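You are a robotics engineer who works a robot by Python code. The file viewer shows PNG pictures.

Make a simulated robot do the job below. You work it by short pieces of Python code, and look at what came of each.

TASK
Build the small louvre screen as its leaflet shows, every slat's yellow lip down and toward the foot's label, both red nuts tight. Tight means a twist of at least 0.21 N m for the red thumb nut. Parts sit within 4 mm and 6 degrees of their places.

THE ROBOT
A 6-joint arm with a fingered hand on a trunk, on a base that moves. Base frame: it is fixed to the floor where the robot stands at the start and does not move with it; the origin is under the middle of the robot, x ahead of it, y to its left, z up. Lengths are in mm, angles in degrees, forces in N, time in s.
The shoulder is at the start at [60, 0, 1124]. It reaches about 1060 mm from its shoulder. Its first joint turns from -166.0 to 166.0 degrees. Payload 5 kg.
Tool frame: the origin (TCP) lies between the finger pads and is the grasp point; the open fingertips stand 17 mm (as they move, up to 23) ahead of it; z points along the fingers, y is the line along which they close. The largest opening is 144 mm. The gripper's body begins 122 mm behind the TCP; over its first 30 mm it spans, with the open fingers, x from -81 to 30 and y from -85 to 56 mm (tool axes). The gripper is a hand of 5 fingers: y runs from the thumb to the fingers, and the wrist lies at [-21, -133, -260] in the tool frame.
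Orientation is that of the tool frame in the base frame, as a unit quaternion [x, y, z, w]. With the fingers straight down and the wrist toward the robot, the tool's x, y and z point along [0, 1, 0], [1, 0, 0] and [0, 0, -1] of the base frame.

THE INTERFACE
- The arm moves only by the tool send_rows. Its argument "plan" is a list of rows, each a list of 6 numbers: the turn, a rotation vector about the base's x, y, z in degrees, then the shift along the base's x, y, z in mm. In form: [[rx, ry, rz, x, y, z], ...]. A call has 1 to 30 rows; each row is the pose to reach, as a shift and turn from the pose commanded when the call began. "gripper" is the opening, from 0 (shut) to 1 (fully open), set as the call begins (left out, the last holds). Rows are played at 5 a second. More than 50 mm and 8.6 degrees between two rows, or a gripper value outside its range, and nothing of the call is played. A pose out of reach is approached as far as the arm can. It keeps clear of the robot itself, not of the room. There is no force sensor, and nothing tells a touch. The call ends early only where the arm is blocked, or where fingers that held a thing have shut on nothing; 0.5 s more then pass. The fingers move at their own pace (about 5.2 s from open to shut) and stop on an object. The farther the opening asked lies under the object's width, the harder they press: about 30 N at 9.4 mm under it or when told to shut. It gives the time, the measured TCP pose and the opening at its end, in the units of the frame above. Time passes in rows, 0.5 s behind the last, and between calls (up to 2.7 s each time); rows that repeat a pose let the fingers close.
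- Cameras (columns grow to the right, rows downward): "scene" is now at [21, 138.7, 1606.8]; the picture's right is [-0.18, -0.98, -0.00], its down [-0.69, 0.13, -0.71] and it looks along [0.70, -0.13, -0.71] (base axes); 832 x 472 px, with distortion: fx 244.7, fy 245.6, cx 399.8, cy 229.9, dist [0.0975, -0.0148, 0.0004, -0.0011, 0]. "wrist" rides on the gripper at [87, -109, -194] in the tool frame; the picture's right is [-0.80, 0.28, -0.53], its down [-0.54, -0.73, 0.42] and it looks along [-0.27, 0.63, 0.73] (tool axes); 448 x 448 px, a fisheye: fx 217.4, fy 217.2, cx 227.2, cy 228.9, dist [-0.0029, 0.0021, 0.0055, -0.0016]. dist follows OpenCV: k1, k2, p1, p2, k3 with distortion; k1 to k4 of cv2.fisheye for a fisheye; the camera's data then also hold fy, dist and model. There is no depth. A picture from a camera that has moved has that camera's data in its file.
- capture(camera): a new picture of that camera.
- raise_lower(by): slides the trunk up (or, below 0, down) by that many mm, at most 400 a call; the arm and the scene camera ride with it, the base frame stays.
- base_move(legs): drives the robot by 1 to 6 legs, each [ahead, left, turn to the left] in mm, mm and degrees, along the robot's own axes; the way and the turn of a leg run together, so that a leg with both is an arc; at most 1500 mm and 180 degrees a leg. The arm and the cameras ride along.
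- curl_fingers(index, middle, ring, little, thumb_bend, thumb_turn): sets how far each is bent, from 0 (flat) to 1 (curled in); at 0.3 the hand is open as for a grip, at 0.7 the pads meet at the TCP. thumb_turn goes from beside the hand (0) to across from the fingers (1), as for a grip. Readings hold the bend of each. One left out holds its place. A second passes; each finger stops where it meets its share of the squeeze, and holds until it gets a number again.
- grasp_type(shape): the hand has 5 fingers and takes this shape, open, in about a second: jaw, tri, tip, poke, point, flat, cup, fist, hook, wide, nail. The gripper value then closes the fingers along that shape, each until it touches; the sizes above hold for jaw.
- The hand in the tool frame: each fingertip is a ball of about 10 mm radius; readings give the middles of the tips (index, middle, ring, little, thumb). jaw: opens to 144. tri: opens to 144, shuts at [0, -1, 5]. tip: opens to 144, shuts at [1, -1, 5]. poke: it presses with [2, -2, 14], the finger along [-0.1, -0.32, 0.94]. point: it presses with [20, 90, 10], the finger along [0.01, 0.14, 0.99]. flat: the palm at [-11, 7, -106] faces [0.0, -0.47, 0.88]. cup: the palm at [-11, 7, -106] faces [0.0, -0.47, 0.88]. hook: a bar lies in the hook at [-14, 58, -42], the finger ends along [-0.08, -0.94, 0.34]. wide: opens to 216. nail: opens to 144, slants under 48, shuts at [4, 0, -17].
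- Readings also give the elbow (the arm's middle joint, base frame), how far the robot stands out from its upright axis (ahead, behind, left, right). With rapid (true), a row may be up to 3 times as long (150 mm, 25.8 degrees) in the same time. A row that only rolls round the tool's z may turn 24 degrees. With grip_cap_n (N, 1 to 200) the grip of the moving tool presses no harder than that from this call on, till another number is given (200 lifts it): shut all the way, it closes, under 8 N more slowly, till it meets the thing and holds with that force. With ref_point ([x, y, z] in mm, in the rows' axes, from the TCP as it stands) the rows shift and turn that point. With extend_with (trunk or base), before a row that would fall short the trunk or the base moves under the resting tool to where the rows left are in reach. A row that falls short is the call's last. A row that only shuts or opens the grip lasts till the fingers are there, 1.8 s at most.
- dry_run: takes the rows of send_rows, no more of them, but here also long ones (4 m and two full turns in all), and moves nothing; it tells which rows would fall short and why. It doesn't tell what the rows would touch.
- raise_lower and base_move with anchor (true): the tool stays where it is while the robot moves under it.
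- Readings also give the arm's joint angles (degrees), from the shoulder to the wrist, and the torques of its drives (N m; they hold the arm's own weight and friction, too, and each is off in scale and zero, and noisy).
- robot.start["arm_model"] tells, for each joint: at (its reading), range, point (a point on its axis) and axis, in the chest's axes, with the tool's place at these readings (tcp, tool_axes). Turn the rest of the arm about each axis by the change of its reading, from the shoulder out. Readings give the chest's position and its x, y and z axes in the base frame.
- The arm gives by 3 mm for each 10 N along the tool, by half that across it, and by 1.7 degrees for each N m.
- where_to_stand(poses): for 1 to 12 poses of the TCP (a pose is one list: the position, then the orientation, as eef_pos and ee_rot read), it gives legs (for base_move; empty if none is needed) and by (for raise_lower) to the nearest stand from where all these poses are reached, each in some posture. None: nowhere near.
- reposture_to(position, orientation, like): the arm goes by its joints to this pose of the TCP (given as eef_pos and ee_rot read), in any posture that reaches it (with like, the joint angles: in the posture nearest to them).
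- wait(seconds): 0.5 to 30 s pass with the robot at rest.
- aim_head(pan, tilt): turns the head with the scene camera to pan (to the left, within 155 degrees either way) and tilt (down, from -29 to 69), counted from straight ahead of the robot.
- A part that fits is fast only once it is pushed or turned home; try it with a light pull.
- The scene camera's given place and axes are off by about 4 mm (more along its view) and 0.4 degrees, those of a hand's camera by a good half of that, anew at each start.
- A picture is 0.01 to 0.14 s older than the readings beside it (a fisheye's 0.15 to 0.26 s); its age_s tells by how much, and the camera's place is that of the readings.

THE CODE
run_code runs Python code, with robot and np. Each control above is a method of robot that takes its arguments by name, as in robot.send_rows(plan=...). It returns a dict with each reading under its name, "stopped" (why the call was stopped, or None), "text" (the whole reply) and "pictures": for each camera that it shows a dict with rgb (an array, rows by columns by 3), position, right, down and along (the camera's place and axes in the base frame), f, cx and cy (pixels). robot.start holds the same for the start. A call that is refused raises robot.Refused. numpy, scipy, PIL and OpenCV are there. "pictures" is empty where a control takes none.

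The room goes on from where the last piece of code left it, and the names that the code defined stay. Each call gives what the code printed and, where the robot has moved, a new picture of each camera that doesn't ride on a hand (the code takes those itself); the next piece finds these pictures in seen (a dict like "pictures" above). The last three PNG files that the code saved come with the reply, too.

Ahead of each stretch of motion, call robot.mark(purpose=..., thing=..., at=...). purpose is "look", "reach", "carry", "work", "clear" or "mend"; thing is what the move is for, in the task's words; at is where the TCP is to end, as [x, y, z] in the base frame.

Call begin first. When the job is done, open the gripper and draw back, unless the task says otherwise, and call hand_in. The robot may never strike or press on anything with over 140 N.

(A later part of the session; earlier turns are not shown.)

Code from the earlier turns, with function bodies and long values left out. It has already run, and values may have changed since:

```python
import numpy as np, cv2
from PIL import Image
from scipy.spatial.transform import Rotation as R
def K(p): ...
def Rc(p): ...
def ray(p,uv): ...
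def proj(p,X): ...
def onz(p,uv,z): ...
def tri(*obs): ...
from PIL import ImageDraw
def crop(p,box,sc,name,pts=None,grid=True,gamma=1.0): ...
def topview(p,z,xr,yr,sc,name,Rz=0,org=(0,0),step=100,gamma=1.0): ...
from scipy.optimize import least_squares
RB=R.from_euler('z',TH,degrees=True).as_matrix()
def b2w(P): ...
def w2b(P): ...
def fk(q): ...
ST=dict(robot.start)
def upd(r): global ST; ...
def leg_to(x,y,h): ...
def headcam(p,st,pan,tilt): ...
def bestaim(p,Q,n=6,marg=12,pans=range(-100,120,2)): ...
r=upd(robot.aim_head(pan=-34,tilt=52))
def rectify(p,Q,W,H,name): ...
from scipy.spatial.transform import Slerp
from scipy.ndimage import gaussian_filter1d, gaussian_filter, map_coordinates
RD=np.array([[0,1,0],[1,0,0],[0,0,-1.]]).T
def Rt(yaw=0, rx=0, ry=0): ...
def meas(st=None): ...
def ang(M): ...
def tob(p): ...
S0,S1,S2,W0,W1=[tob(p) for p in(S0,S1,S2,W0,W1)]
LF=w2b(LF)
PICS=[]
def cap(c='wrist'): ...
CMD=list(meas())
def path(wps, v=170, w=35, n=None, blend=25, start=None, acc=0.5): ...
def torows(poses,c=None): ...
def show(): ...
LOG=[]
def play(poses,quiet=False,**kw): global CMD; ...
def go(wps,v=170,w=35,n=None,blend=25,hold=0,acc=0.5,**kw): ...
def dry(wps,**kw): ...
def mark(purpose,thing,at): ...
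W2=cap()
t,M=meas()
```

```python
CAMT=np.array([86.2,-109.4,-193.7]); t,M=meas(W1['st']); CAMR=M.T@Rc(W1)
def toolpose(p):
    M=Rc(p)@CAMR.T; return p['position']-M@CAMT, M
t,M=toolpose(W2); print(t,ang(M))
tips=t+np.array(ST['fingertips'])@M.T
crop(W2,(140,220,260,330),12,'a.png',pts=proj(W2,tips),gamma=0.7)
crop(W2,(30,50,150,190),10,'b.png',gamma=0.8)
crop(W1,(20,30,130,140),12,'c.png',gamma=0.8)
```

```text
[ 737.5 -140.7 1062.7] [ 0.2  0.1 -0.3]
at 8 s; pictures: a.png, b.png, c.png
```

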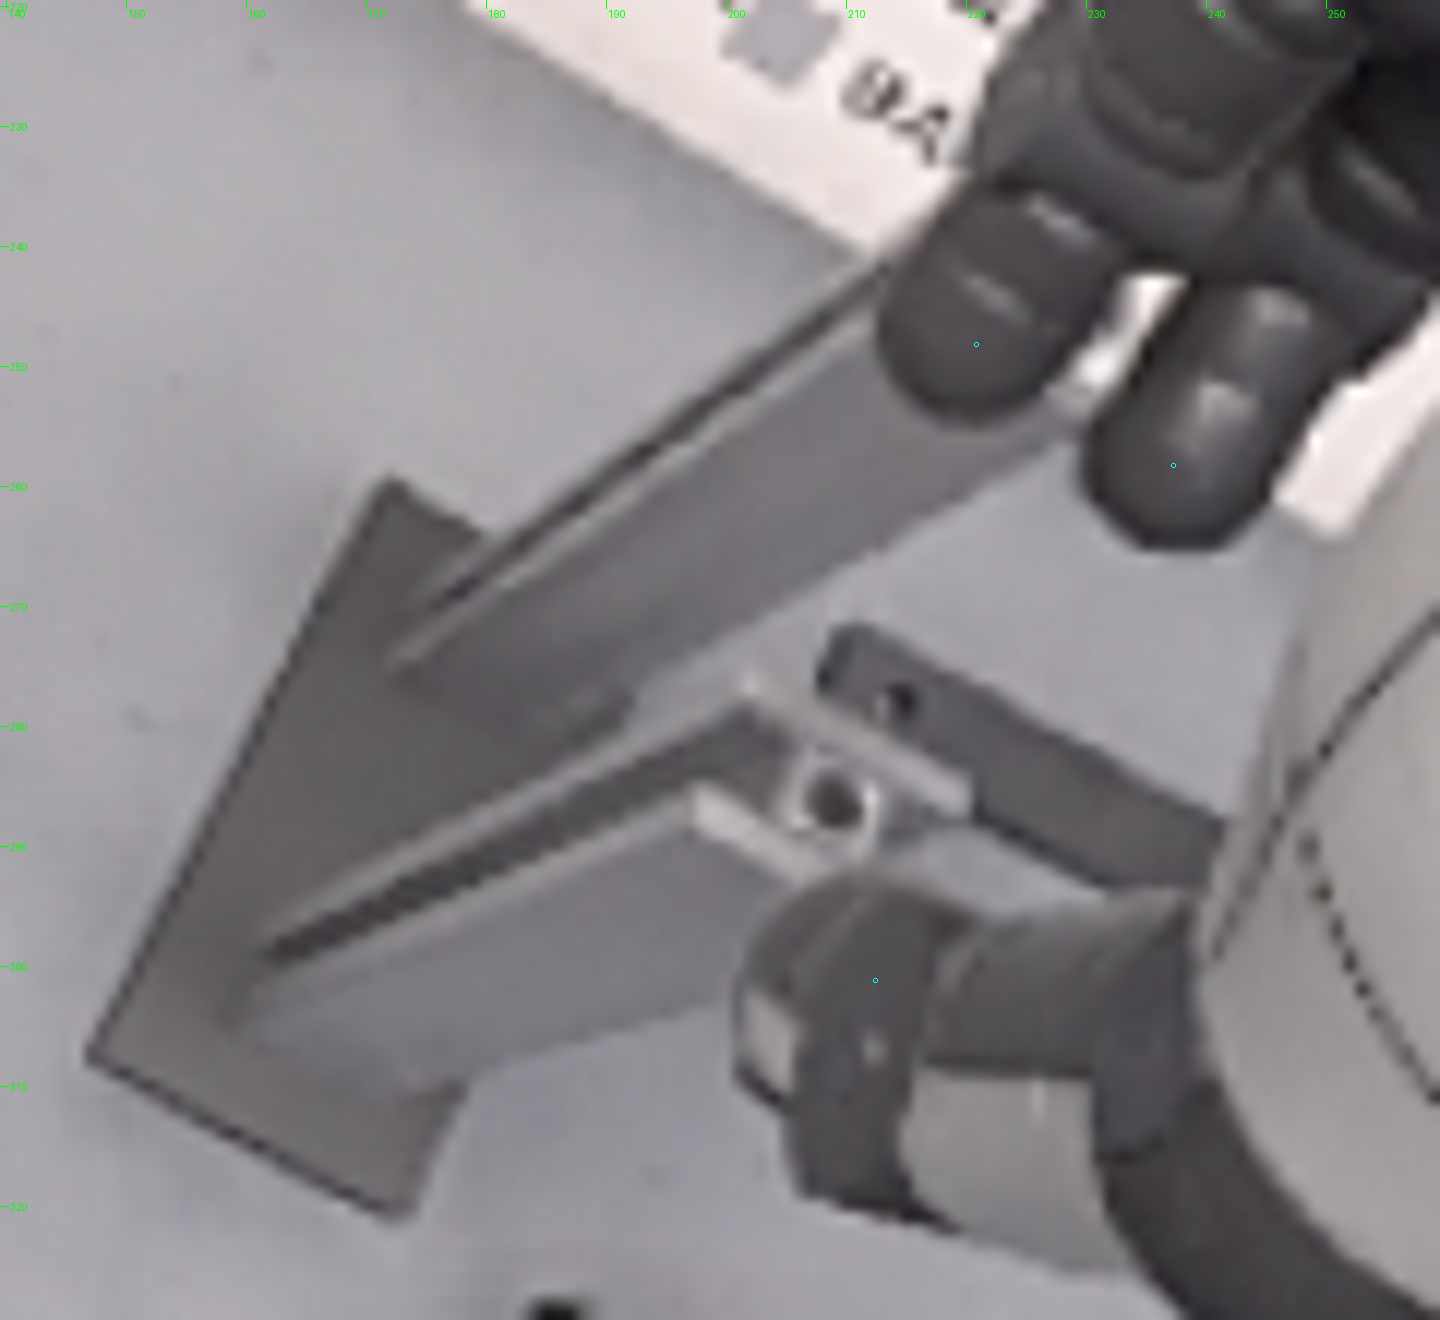

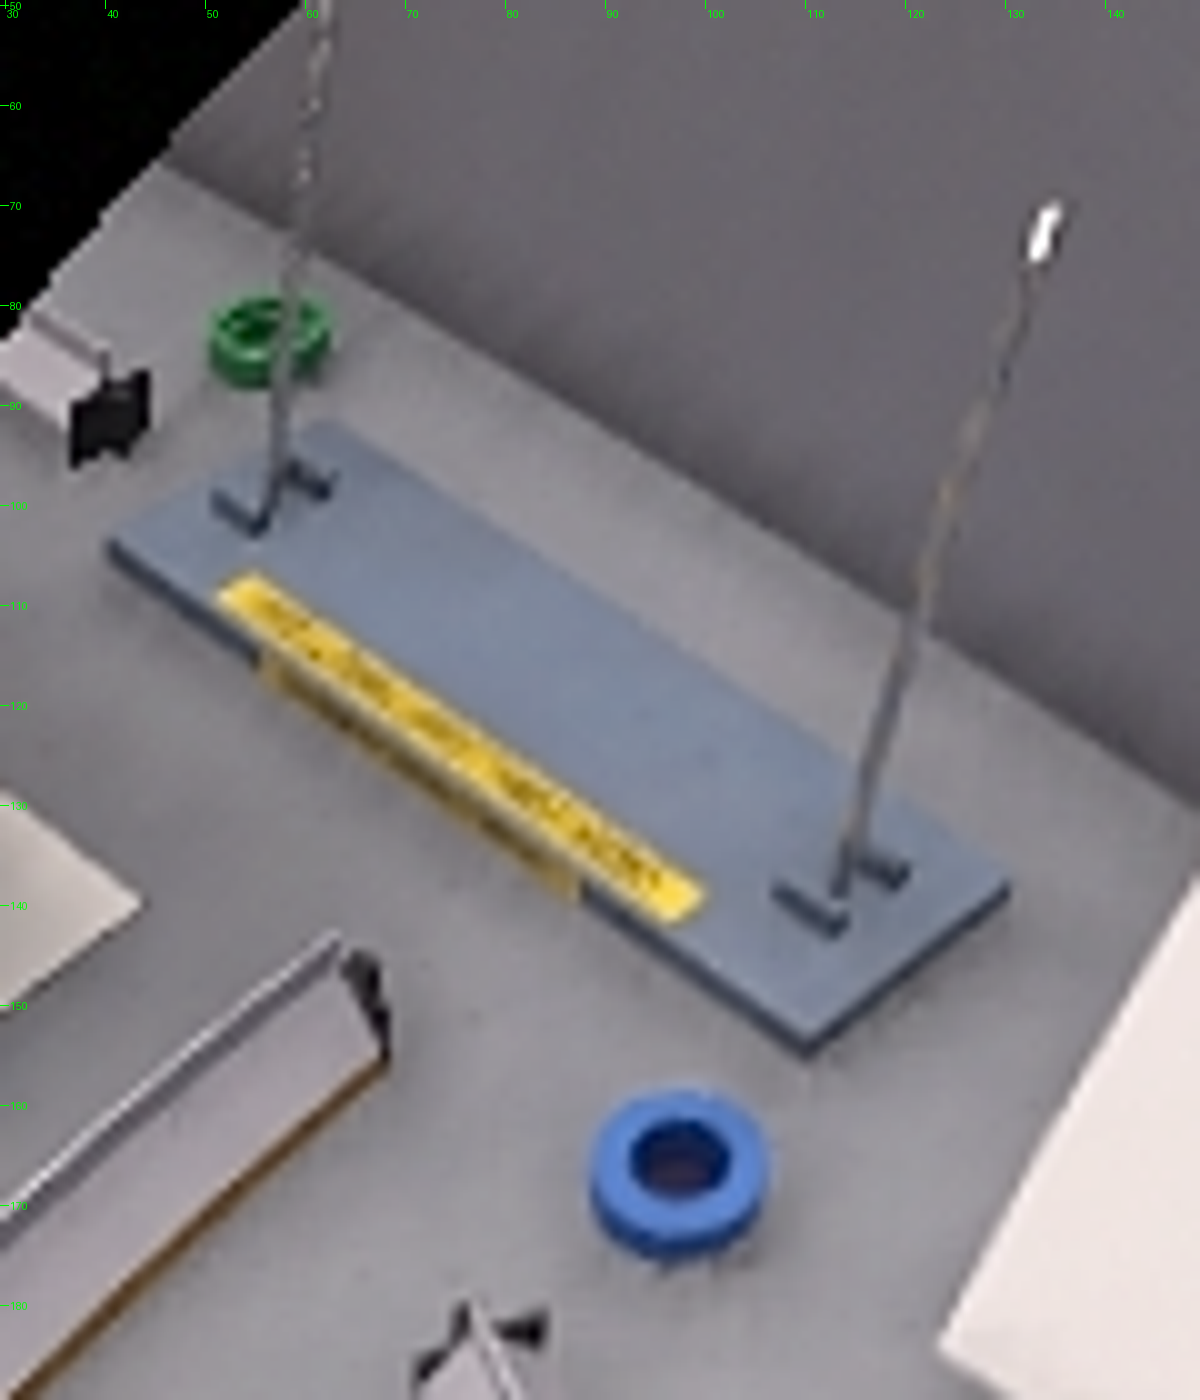

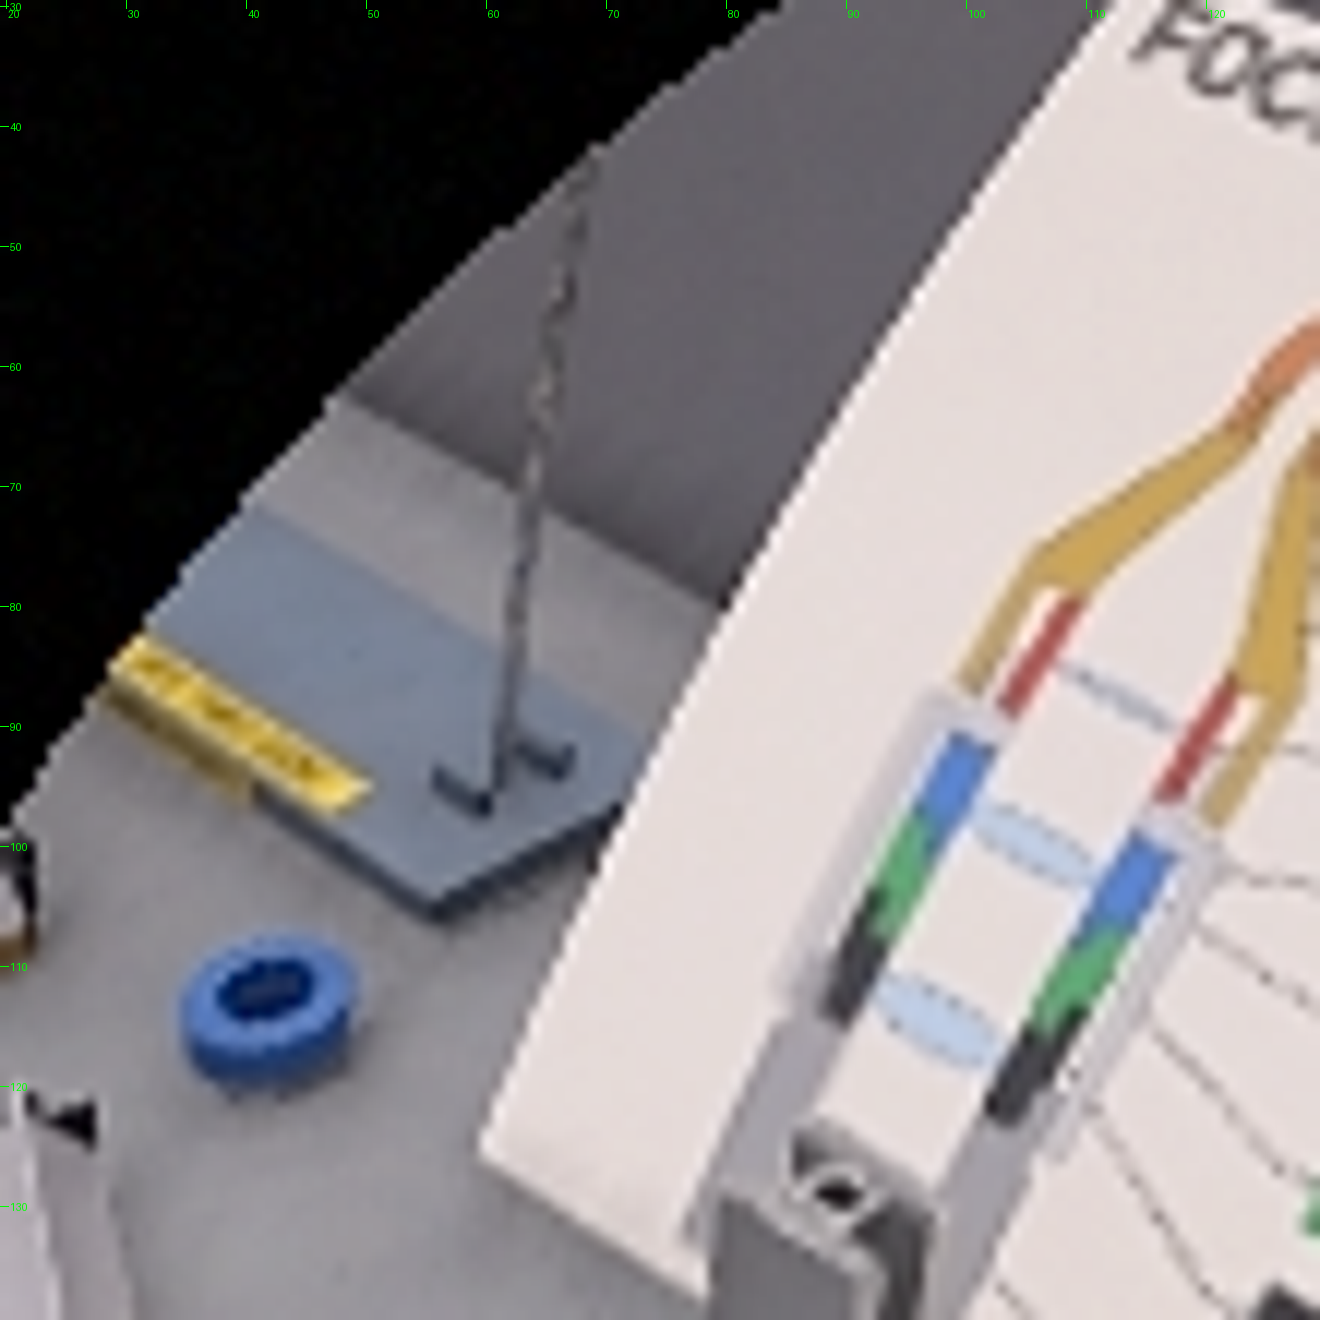

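```python
def prism(poly,a0,a1,axis=2,loops=(1,1),longs=None):
    poly=np.array(poly,float); n=len(poly)
    def lift(a):
        if axis==2: return np.c_[poly,np.full(n,a)]
        if axis==1: return np.c_[poly[:,0],np.full(n,a),poly[:,1]]
        return np.c_[np.full(n,a),poly]
    A,B=lift(a0),lift(a1); E=[];F=[A,B]
    for i in range(n):
        j=(i+1)%n
        if longs is None or i in longs: E.append((A[i],B[i]))
        if loops[0]: E.append((A[i],A[j]))
        if loops[1]: E.append((B[i],B[j]))
        F.append(np.array([A[i],A[j],B[j],B[i]]))
    return E,F
def box(x0,x1,y0,y1,z0,z1,**k): return prism([(x0,y0),(x1,y0),(x1,y1),(x0,y1)],z0,z1,**k)
def join(*ms): return sum([list(m[0]) for m in ms],[]),sum([list(m[1]) for m in ms],[])
def place(m,t,M=np.eye(3)):
    return (np.array(m[0])@M.T+t if len(m[0]) else []),[f@M.T+t for f in m[1]]
def inpoly(P,poly):
    x,y=P[:,0],P[:,1]; c=np.zeros(len(P),bool); n=len(poly)
    for i in range(n):
        x1,y1=poly[i];x2,y2=poly[(i+1)%n]
        if y1!=y2: c^=((y1>y)!=(y2>y))&(x<(x2-x1)*(y-y1)/(y2-y1)+x1)
    return c
def visible(o,P,F):
    vis=np.ones(len(P),bool); D=P-o; L=np.linalg.norm(D,axis=1)
    for f in F:
        n=np.cross(f-f[0],np.roll(f,-1,0)-f[0]).sum(0); nn=np.linalg.norm(n)
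        if nn<1e-9: continue
        n/=nn; den=D@n; den[np.abs(den)<1e-9]=1e-9
        t=((f[0]-o)@n)/den; ok=(t>0)&(t<1-0.25/L)
        if not ok.any(): continue
        ax=[i for i in range(3) if i!=np.argmax(np.abs(n))]
        vis&=~(ok&inpoly((o+D*t[:,None])[:,ax],f[:,ax]))
    return vis
def samples(p,m,step=1.0,masks=(),end=1.0):
    E=np.array(m[0]); uv=proj(p,E); L=np.linalg.norm(uv[:,1]-uv[:,0],axis=1)
    I=[];T=[]
    for i,l in enumerate(L):
        if l<2*end+0.3 or l>3000: continue
        n=max(1,int((l-2*end)/step)); tt=(end+(np.arange(n)+.5)/n*(l-2*end))/l
        I+=[i]*n; T+=list(tt)
    I=np.array(I);T=np.array(T); P=E[I,0]+(E[I,1]-E[I,0])*T[:,None]
    ok=visible(np.array(p['position']),P,m[1]); q=proj(p,P)
    H,W=p['rgb'].shape[:2]
    ok&=(q[:,0]>3)&(q[:,1]>3)&(q[:,0]<W-4)&(q[:,1]<H-4)
    if p['model']=='fisheye': ok&=np.hypot(q[:,0]-p['cx'],q[:,1]-p['cy'])<240
    for mk in masks: ok&=~inpoly(q,np.array(mk,float))
    return I[ok],T[ok]
def overlay(p,m,box_,sc,name,gamma=0.8,masks=(),pts=None,side=False):
    I,T=samples(p,m,step=4/sc,end=0,masks=masks); E=np.array(m[0]); q=proj(p,E[I,0]+(E[I,1]-E[I,0])*T[:,None])
    if box_ is None:
        box_=tuple(int(x) for x in np.r_[q.min(0)-10,q.max(0)+10])
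    crop(p,box_,sc,name,gamma=gamma,pts=pts); im=Image.open(name).convert('RGB'); im0=im.copy(); d=ImageDraw.Draw(im)
    for u,v in q:
        X=(u-box_[0]+.5)*sc;Y=(v-box_[1]+.5)*sc; d.rectangle([X-.6,Y-.6,X+.4,Y+.4],fill=(0,255,255))
    if side:
        a,b=np.array(im0),np.array(im); im=Image.fromarray(np.concatenate([a,b],1 if a.shape[1]<1.3*a.shape[0] else 0))
    im.save(name)
def edgefit(fn,x0,views,sig,rng=(2.0,1.5,1.2,1.0),gmin=3.0,verbose=True):
    # fn(x,k)-> model for view k; views: list of (pic,masks); sig: prior sigmas
    x0=np.array(x0,float); x=x0.copy(); sig=np.array(sig,float)
    for r_ in rng:
        obs=[]
        for k,(p,masks) in enumerate(views):
            m=fn(x,k); E=np.array(m[0]); I,T=samples(p,m,masks=masks)
            P=E[I,0]+(E[I,1]-E[I,0])*T[:,None]; q=proj(p,P); tn=proj(p,P+(E[I,1]-E[I,0])*1e-3)-q
            tn/=np.linalg.norm(tn,axis=1)[:,None]; nr=np.c_[-tn[:,1],tn[:,0]]
            ss=np.arange(-r_-.6,r_+.61,.1); prof=0
            for dt in(-.7,0,.7):
                g=q[:,None,:]+nr[:,None,:]*ss[None,:,None]+tn[:,None,:]*dt
                prof=prof+np.stack([map_coordinates(p['rgb'][...,c].astype(float),[g[...,1],g[...,0]],order=3) for c in range(3)],-1)/3
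            G=np.sqrt(((prof[:,10:]-prof[:,:-10])**2).mean(-1)); s2=ss[5:-5]
            pk=(G[:,1:-1]>=G[:,:-2])&(G[:,1:-1]>G[:,2:]); sc_=np.where(pk,G[:,1:-1]*np.exp(-.5*(s2[1:-1]/r_)**2),0)
            j=sc_.argmax(1)+1; gg=G[np.arange(len(j)),j]; ok=(sc_.max(1)>0)&(gg>gmin)
            obs.append((I[ok],T[ok],(q+nr*s2[j][:,None])[ok],nr[ok],np.minimum(gg[ok]/15,1)))
        def res(x):
            out=[]
            for k,(p,masks) in enumerate(views):
                E=np.array(fn(x,k)[0]); I,T,q,nr,w=obs[k]
                out.append(((proj(p,E[I,0]+(E[I,1]-E[I,0])*T[:,None])-q)*nr).sum(1)*w/0.3)
            e=np.concatenate(out); e=np.sign(e)*np.sqrt(np.log1p(e*e))
            return np.r_[e,(x-x0)/sig]
        o=least_squares(res,x,x_scale=np.minimum(sig,1)); x=o.x
    sd=np.sqrt(np.diag(np.linalg.inv(o.jac.T@o.jac)))
    if verbose: print('fit',np.round(x,2).tolist(),'\n  sd',np.round(sd,2).tolist(),'n',[len(o_[0]) for o_ in obs],'med px',round(0.3*np.median(np.abs(o.fun[:-len(x)])),3))
    return x
def postm(a=23,b=30,ch=14,core=12,L=190):
    # origin at top centre; a across flanges (u), b along flanges (v)
    a,b,ch,core=a/2,b/2,ch/2,core/2
    return prism([(-a,-b),(-ch,-b),(-ch,-core),(ch,-core),(ch,-b),(a,-b),(a,b),(ch,b),(ch,core),(-ch,core),(-ch,b),(-a,b)],-L,0)
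def Re(yaw=0,pu=0,pv=0): return R.from_euler('ZXY',[yaw,pu,pv],degrees=True).as_matrix()
for n,a,b in[('bore',(56.3,152.8),(209,286.4)),('holder fl',(47.2,217.2),(146.5,307.5)),('holder fr',(67.3,233.4),(173.5,321.3)),('foot fr',(55.7,104.7),(110,153.3)),('blue',(41.7,111.8),(97.5,165.3)),('rail hole',(120.8,201),(214.3,278)),('leaf bl',(59.5,125.7),(123.2,183.7)),('rod base',(60.7,95),(113.3,139))]:
    print(n,tri((W1,a),(W2,b)))
HM2=[[(211,243),(220,225),(250,190),(290,165),(448,240),(448,400),(330,340),(255,336),(225,328),(204,321),(199,308),(199,299),(207,291),(215,290),(222,294),(238,292),(245,268),(232,266),(226,256),(215,256)]]
fn=lambda x,k: place(postm(*x[4:9]),x[:3],Re(x[3]))
c=tri((W1,(56.3,152.8)),(W2,(209,286.4)))[0]
xp=edgefit(fn,np.r_[c,0,22,30,13,11,190],[(W1,[]),(W2,HM2)],[3,3,3,3,2,2,2,2,5])
overlay(W1,fn(xp,0),None,10,'a.png',side=True); overlay(W2,fn(xp,0),None,12,'b.png',side=True)
```

```text
bore (array([ 735.5, -147.2, 1017.8]), [array([ 0.3, -0.4]), array([-0.3,  0.4])])
holder fl (array([ 711.5, -116.3,  828.8]), [array([ 0.2, -0.2]), array([-0.2,  0.2])])
holder fr (array([ 711.6, -176.9,  830.3]), [array([ 0.3, -0.4]), array([-0.3,  0.4])])
foot fr (array([973.5, 156.5, 835.4]), [array([ 0., -0.]), array([-0. ,  0.1])])
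blue (array([914.3, 149.1, 845.2]), [array([ 0.1, -0.1]), array([-0.1,  0.2])])
rail hole (array([ 845.1, -224.8,  832.5]), [array([ 0.1, -0.1]), array([-0.1,  0.1])])
leaf bl (array([925. ,  73.6, 828.1]), [array([ 0.3, -0.3]), array([-0.3,  0.4])])
rod base (array([1012. ,  180.4,  843.4]), [array([ 0.2, -0.2]), array([-0.2,  0.3])])
fit [735.69, -146.5, 1015.84, 0.13, 20.19, 27.53, 8.91, 6.62, 184.29] 
  sd [0.06, 0.05, 0.16, 0.21, 0.12, 0.12, 0.12, 0.3, 1.01] n [420, 244] med px 0.104
at 8 s; pictures: a.png, b.png
```

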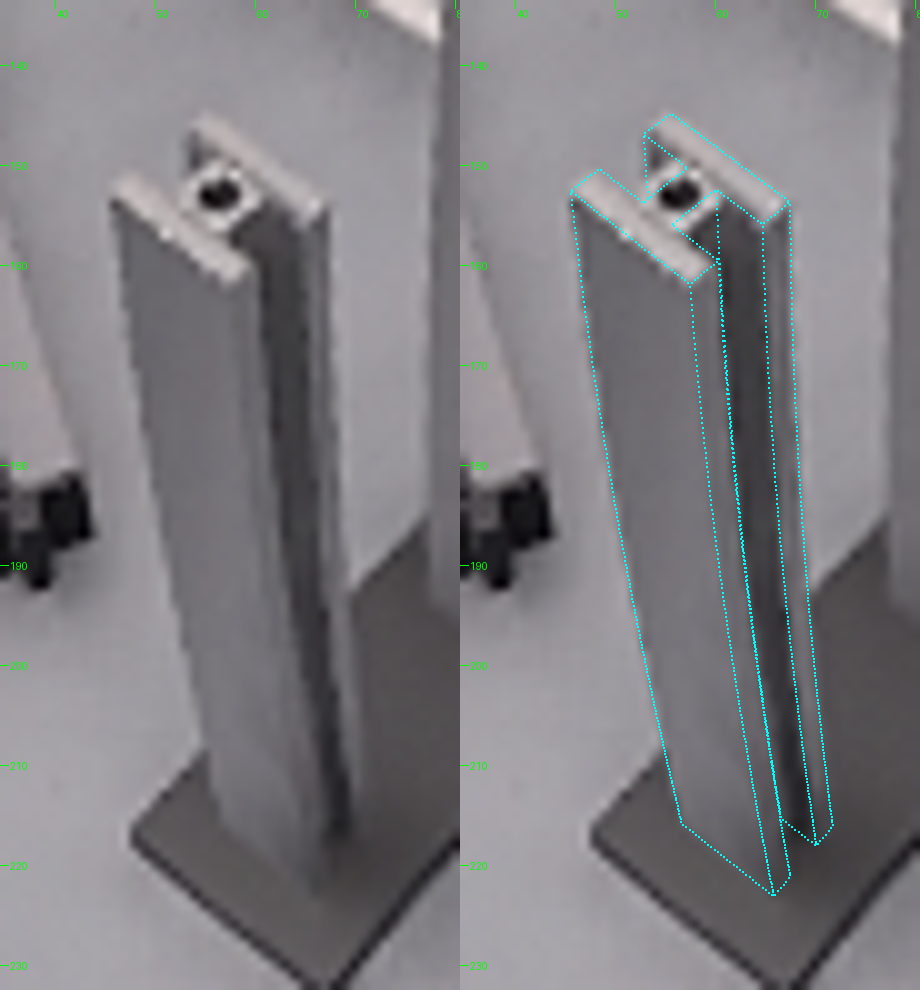

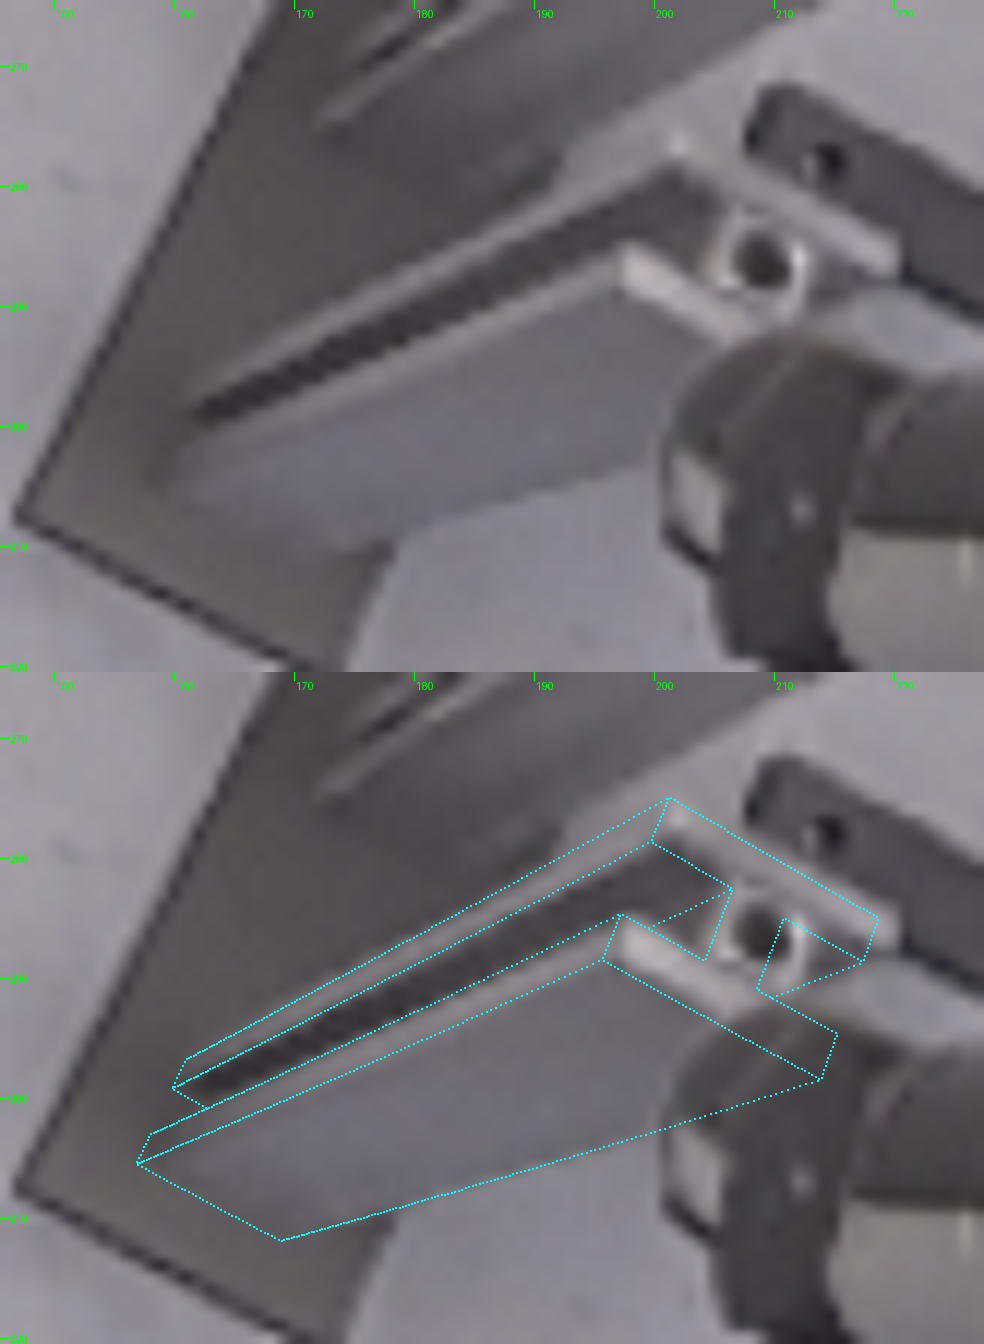

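```python
OP=np.array([tri((W1,a),(W2,b))[0] for a,b in[((115.3,26),(195.8,71.3)),((59.5,125.7),(123.2,183.7))]])
print(OP)
def planeimg(p,o,e1,e2,W,H,mm):
    a,b=np.meshgrid(np.arange(W)*mm,np.arange(H)*mm); P=o+a[...,None]*e1+b[...,None]*e2
    uv=proj(p,P).astype(np.float32); return cv2.remap(p['rgb'],uv[...,0],uv[...,1],cv2.INTER_CUBIC),uv
br=onz(W1,(181.5,204.3),OP[1][2]); e1=(br-OP[1]); e1/=np.linalg.norm(e1); e2=OP[1]-OP[0]; e2-=e1*(e1@e2); e2/=np.linalg.norm(e2)
OPL=(OP[0],e1,e2); print(br,e1,e2)
def track(pa,pb,pl,W,H,mm=0.7,ma=(),mb=(),n=150,win=41,q=0.05,thr=.9):
    A,ua=planeimg(pa,*pl,W,H,mm); B,ub=planeimg(pb,*pl,W,H,mm)
    def nm(a):
        g=cv2.cvtColor(a,cv2.COLOR_RGB2GRAY).astype(np.float32); return gaussian_filter(g,1.2)
    a,b=nm(A),nm(B)
    pts=cv2.goodFeaturesToTrack(a,n,q,win//2,blockSize=11).reshape(-1,2).astype(int); h=win//2; S=12; out=[]
    for x,y in pts:
        if x<h+S or y<h+S or x>=W-h-S or y>=H-h-S: continue
        cc=cv2.matchTemplate(b[y-h-S:y+h+S+1,x-h-S:x+h+S+1],a[y-h:y+h+1,x-h:x+h+1],cv2.TM_CCOEFF_NORMED)
        j,i=np.unravel_index(cc.argmax(),cc.shape)
        if cc.max()<thr or min(i,j)==0 or max(i,j)==2*S: continue
        g=np.array([cc[j,i+1]-cc[j,i-1],cc[j+1,i]-cc[j-1,i]])/2; hxy=(cc[j+1,i+1]+cc[j-1,i-1]-cc[j+1,i-1]-cc[j-1,i+1])/4
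        Hh=np.array([[cc[j,i+1]+cc[j,i-1]-2*cc[j,i],hxy],[hxy,cc[j+1,i]+cc[j-1,i]-2*cc[j,i]]]); d=-np.linalg.solve(Hh,g)
        if np.abs(d).max()>1: continue
        Pa=pl[0]+x*mm*pl[1]+y*mm*pl[2]; Pb=pl[0]+(x+i-S+d[0])*mm*pl[1]+(y+j-S+d[1])*mm*pl[2]
        qa,qb=proj(pa,Pa),proj(pb,Pb)
        cr=lambda u:u[[y-h,y-h,y+h,y+h,y],[x-h,x+h,x-h,x+h,x]]
        if any(inpoly(cr(ua),np.array(m,float)).any() for m in ma) or any(inpoly(cr(ub),np.array(m,float)).any() for m in mb): continue
        out.append((Pa,qa,qb))
    return out,A,B
T12,A,B=track(W1,W2,OPL,600,430,mb=HM2)
T10,_,C=track(W1,W0,OPL,600,430)
T11,_,_=track(W1,PICS[0],OPL,600,430)
Image.fromarray(np.concatenate([A,B,C],1)).save('a.png')
for T,pb in((T12,W2),(T10,W0)):
    e=np.array([np.r_[tri((W1,a),(pb,b))[0]-P,proj(W1,tri((W1,a),(pb,b))[0])-a] for P,a,b in T]); print(len(T),e.mean(0).round(2).tolist(),e.std(0).round(2).tolist())
print(np.mean([b-a for P,a,b in T11],0).round(3).tolist(),np.mean([proj(PICS[0],P)-a for P,a,b in T11],0).round(3).tolist())
```

```text
[[1071.9   77.4 1091.4]
 [ 925.    73.6  828.1]]
[ 939.8 -347.8  828.1] [ 0. -1.  0.] [-0.5 -0.  -0.9]
49 [-1.43, -1.04, 1.49, 0.06, -0.08] [0.61, 0.62, 0.79, 0.04, 0.04]
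79 [-0.8, -1.1, 0.77, 0.15, 0.12] [2.43, 1.68, 2.11, 0.07, 0.07]
[0.114, 0.153] [-0.004, 0.17]
at 8 s; pictures: a.png
```

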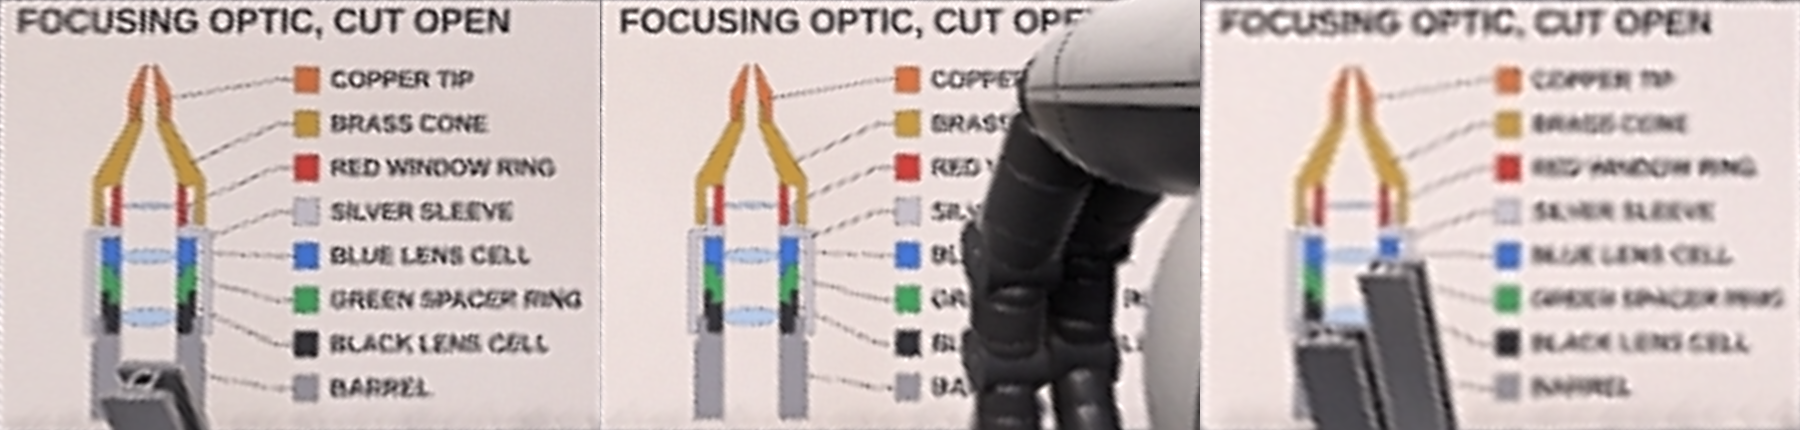

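```python
CAL={'fisheye':np.zeros(7),'radial':np.zeros(7)}
def adj(p,c):
    q=dict(p); M=Rc(p); q['position']=p['position']+M@c[:3]; M=M@R.from_rotvec(np.radians(c[3:6])).as_matrix()
    q['right'],q['down'],q['along']=M.T
    if len(c)>6: q['f']=p['f']*(1+c[6]/100); q['fy']=p['fy']*(1+c[6]/100)
    return q
def cal(p): return adj(p,CAL[p['model']])
OBS={}   # picture name -> {feature id: uv}
PIC={'W0':W0,'W1':W1,'W2':W2,'S0':S0,'S1':S1,'S2':S2}
def addtrack(ref,name,tag,pl,W,H,**k):
    T,_,_=track(PIC[ref],PIC[name],pl,W,H,**k)
    for P,a,b in T:
        i=(tag,)+tuple(np.round(a,2)); OBS.setdefault(ref,{})[i]=a; OBS.setdefault(name,{})[i]=b
    print(ref,name,tag,len(T))
addtrack('W1','W2','o',OPL,600,430,mb=HM2); addtrack('W1','W0','o',OPL,600,430)
for n in('S0','S1','S2'): addtrack('W1',n,'oo',OPL,350,250,mm=1.2,win=35,thr=.85)
for n in('W0','W2'): addtrack('W1',n,'oo',OPL,350,250,mm=1.2,win=35,mb=HM2 if n=='W2' else ())
l1=LF[1]-LF[0]; l1/=np.linalg.norm(l1); l2=LF[3]-LF[0]; l2-=l1*(l1@l2); l2/=np.linalg.norm(l2); LPL=(LF[0],l1,l2)
for n in('S0','S2'): addtrack('S1',n,'l',LPL,350,250,mm=1.2,win=41,thr=.85)
def addman(i,**k):
    for n,uv in k.items(): OBS.setdefault(n,{})[('m',i)]=np.array(uv,float)
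addman('bore',W1=(56.3,152.8),W2=(209,286.4),S1=(520.8,275.2),W0=(185,97))
addman('hfl',W1=(47.2,217.2),W2=(146.5,307.5),W0=(146,146.5),S1=(497,316),S0=(472,241.3))
addman('hfr',W1=(67.3,233.4),W2=(173.5,321.3),W0=(159.5,159.3),S1=(514,313.5),S0=(486.5,241.7))
addman('rh',W1=(120.8,201),W2=(214.3,278),S1=(508,277))
addman('nut',W1=(156.8,250.4),W0=(219.7,189.2),S1=(551.7,283.7))
addman('blue',W1=(41.7,111.8),W2=(97.5,165.3),W0=(145.2,85),S1=(405.5,273.5),S0=(412,205.1))
def BA(names=None,noise=(.15,.02),fsig=0.3):
    names=names or list(OBS); cnt={}
    for n in names:
        for i in OBS[n]: cnt[i]=cnt.get(i,0)+1
    ids={i:k for k,i in enumerate([i for i in cnt if cnt[i]>1])}
    D=[(np.array([ids[i] for i in OBS[n] if i in ids]),np.array([OBS[n][i] for i in OBS[n] if i in ids]),np.array([0.25 if i[0]=='m' else 0.15 for i in OBS[n] if i in ids])) for n in names]
    def cams(x): return [adj(adj(PIC[n],x[14+6*k:20+6*k]),x[:7] if PIC[n]['model']=='fisheye' else x[7:14]) for k,n in enumerate(names)]
    def solve(x):
        cs=cams(x); A=np.zeros((len(ids),3,3)); b=np.zeros((len(ids),3)); rs=[ray(c,uv).reshape(-1,3) for c,(I,uv,s_) in zip(cs,D)]; X=None
        for it in range(2):
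            A[:]=0;b[:]=0
            for c,(I,uv,s_),d in zip(cs,D,rs):
                w=np.ones(len(I)) if X is None else 1e5/((X[I]-c['position'])**2).sum(1)
                M=(np.eye(3)-d[:,:,None]*d[:,None,:])*w[:,None,None]; A[I]+=M; b[I]+=M@c['position']
            X=np.linalg.solve(A,b[...,None])[...,0]
        return X,[(proj(c,X[I])-uv) for c,(I,uv,s_) in zip(cs,D)]
    sig=np.r_[[2.2]*3,[.22]*3,fsig,4,4,8,[.4]*3,fsig,np.tile([noise[0]]*3+[noise[1]]*3,len(names))]
    def res(x):
        X,es=solve(x); e=np.concatenate([(e/d[2][:,None]).ravel() for e,d in zip(es,D)])
        return np.r_[np.sign(e)*2*np.sqrt(np.log1p(e*e/4)),x/sig]
    x0=np.r_[CAL['fisheye'],CAL['radial'],np.zeros(6*len(names))]
    o=least_squares(res,x0,x_scale=sig,diff_step=None,max_nfev=25); x=o.x; sd=np.sqrt(np.diag(np.linalg.inv(o.jac.T@o.jac)))
    X,es=solve(x)
    print('wrist',x[:7].round(2).tolist(),sd[:7].round(2).tolist()); print('scene',x[7:14].round(2).tolist(),sd[7:14].round(2).tolist())
    for k,n in enumerate(names): print(n,len(es[k]),'med',np.median(np.abs(es[k])).round(3),x[14+6*k:20+6*k].round(2).tolist())
    CAL['fisheye']=x[:7]; CAL['radial']=x[7:14]
    return {i:X[k] for i,k in ids.items()}
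PTS=BA()
for i,X in PTS.items():
    if i[0]=='m': print(i,X,{n:(proj(cal(PIC[n]),X)-OBS[n][i]).round(1).tolist() for n in OBS if i in OBS[n]})
print(proj(cal(W2),tips)-proj(W2,tips))
```

```text
W1 W2 o 49
W1 W0 o 79
W1 S0 oo 55
W1 S1 oo 59
W1 S2 oo 59
W1 W0 oo 55
W1 W2 oo 25
S1 S0 l 38
S1 S2 l 38
wrist [1.41, -0.56, 4.51, -0.11, 0.19, 0.01, -0.21] [1.47, 1.08, 1.61, 0.07, 0.06, 0.05, 0.16]
scene [1.79, 1.31, -8.85, -0.24, 0.17, -0.08, 0.09] [1.19, 1.56, 1.83, 0.06, 0.06, 0.05, 0.13]
W1 153 med 0.024 [0.08, -0.16, 0.11, 0.01, 0.02, 0.02]
W2 79 med 0.019 [0.04, 0.17, -0.03, -0.03, 0.01, -0.0]
W0 139 med 0.033 [-0.11, -0.01, -0.06, 0.02, -0.03, -0.02]
S0 96 med 0.028 [0.04, -0.01, 0.01, 0.0, 0.01, -0.0]
S1 103 med 0.025 [-0.04, -0.06, 0.01, 0.02, -0.01, 0.0]
S2 97 med 0.03 [0.01, 0.07, -0.02, -0.02, 0.0, -0.0]
('m', 'bore') [ 738.7 -150.  1016.4] {'W1': [0.1, -0.6], 'W2': [-0.2, 0.3], 'W0': [0.5, 0.4], 'S1': [0.2, 0.2]}
('m', 'hfl') [ 714.9 -120.2  826.8] {'W1': [0.3, 0.0], 'W2': [0.1, 0.3], 'W0': [-0.3, -0.3], 'S0': [-0.0, -0.3], 'S1': [-0.4, 0.1]}
('m', 'hfr') [ 714.8 -180.3  828.8] {'W1': [0.3, -0.3], 'W2': [-0.2, 0.3], 'W0': [-0.3, 0.0], 'S0': [0.1, -0.1], 'S1': [0.2, -0.4]}
('m', 'rh') [ 847.8 -228.7  831.7] {'W1': [0.1, -0.1], 'W2': [0.0, 0.2], 'S1': [-0.2, -0.3]}
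('m', 'nut') [ 791.2 -357.7  841.1] {'W1': [0.0, -0.2], 'W0': [-0.0, 0.0], 'S1': [-0.0, -0.0]}
('m', 'blue') [918.9 145.9 842.3] {'W1': [0.2, -0.1], 'W2': [-0.0, 0.1], 'W0': [-0.0, -0.1], 'S0': [0.1, -0.0], 'S1': [-0.1, 0.1]}
[[-2.   0.4]
 [-1.8  0.5]
 [-0.8  1.3]
 [-0.4  1.4]
 [-2.3  1.4]]
at 8 s; pictures: none, as the robot has not moved
```

```python
def tipcirc(p,pc,st,r=10):
    t,M=toolpose(p); T=t+np.array(st['fingertips'])@M.T; out=[]
    for c in T:
        d=c-pc['position']; d/=np.linalg.norm(d); a=np.cross(d,[0,0,1.]); a/=np.linalg.norm(a); b=np.cross(d,a)
        th=np.linspace(0,6.283,40); out.append(proj(pc,c+r*(np.cos(th)[:,None]*a+np.sin(th)[:,None]*b)))
    return np.concatenate(out)
crop(W1,(215,190,295,255),14,'a.png',pts=tipcirc(W1,W1,W1['st']),gamma=.5)
crop(W1,(170,310,250,375),14,'b.png',pts=tipcirc(W1,W1,W1['st']),gamma=.5)
crop(W2,(190,220,270,325),12,'c.png',pts=tipcirc(W2,W2,W2['st']),gamma=.5)
```

```text
at 8 s; pictures: a.png, b.png, c.png
```

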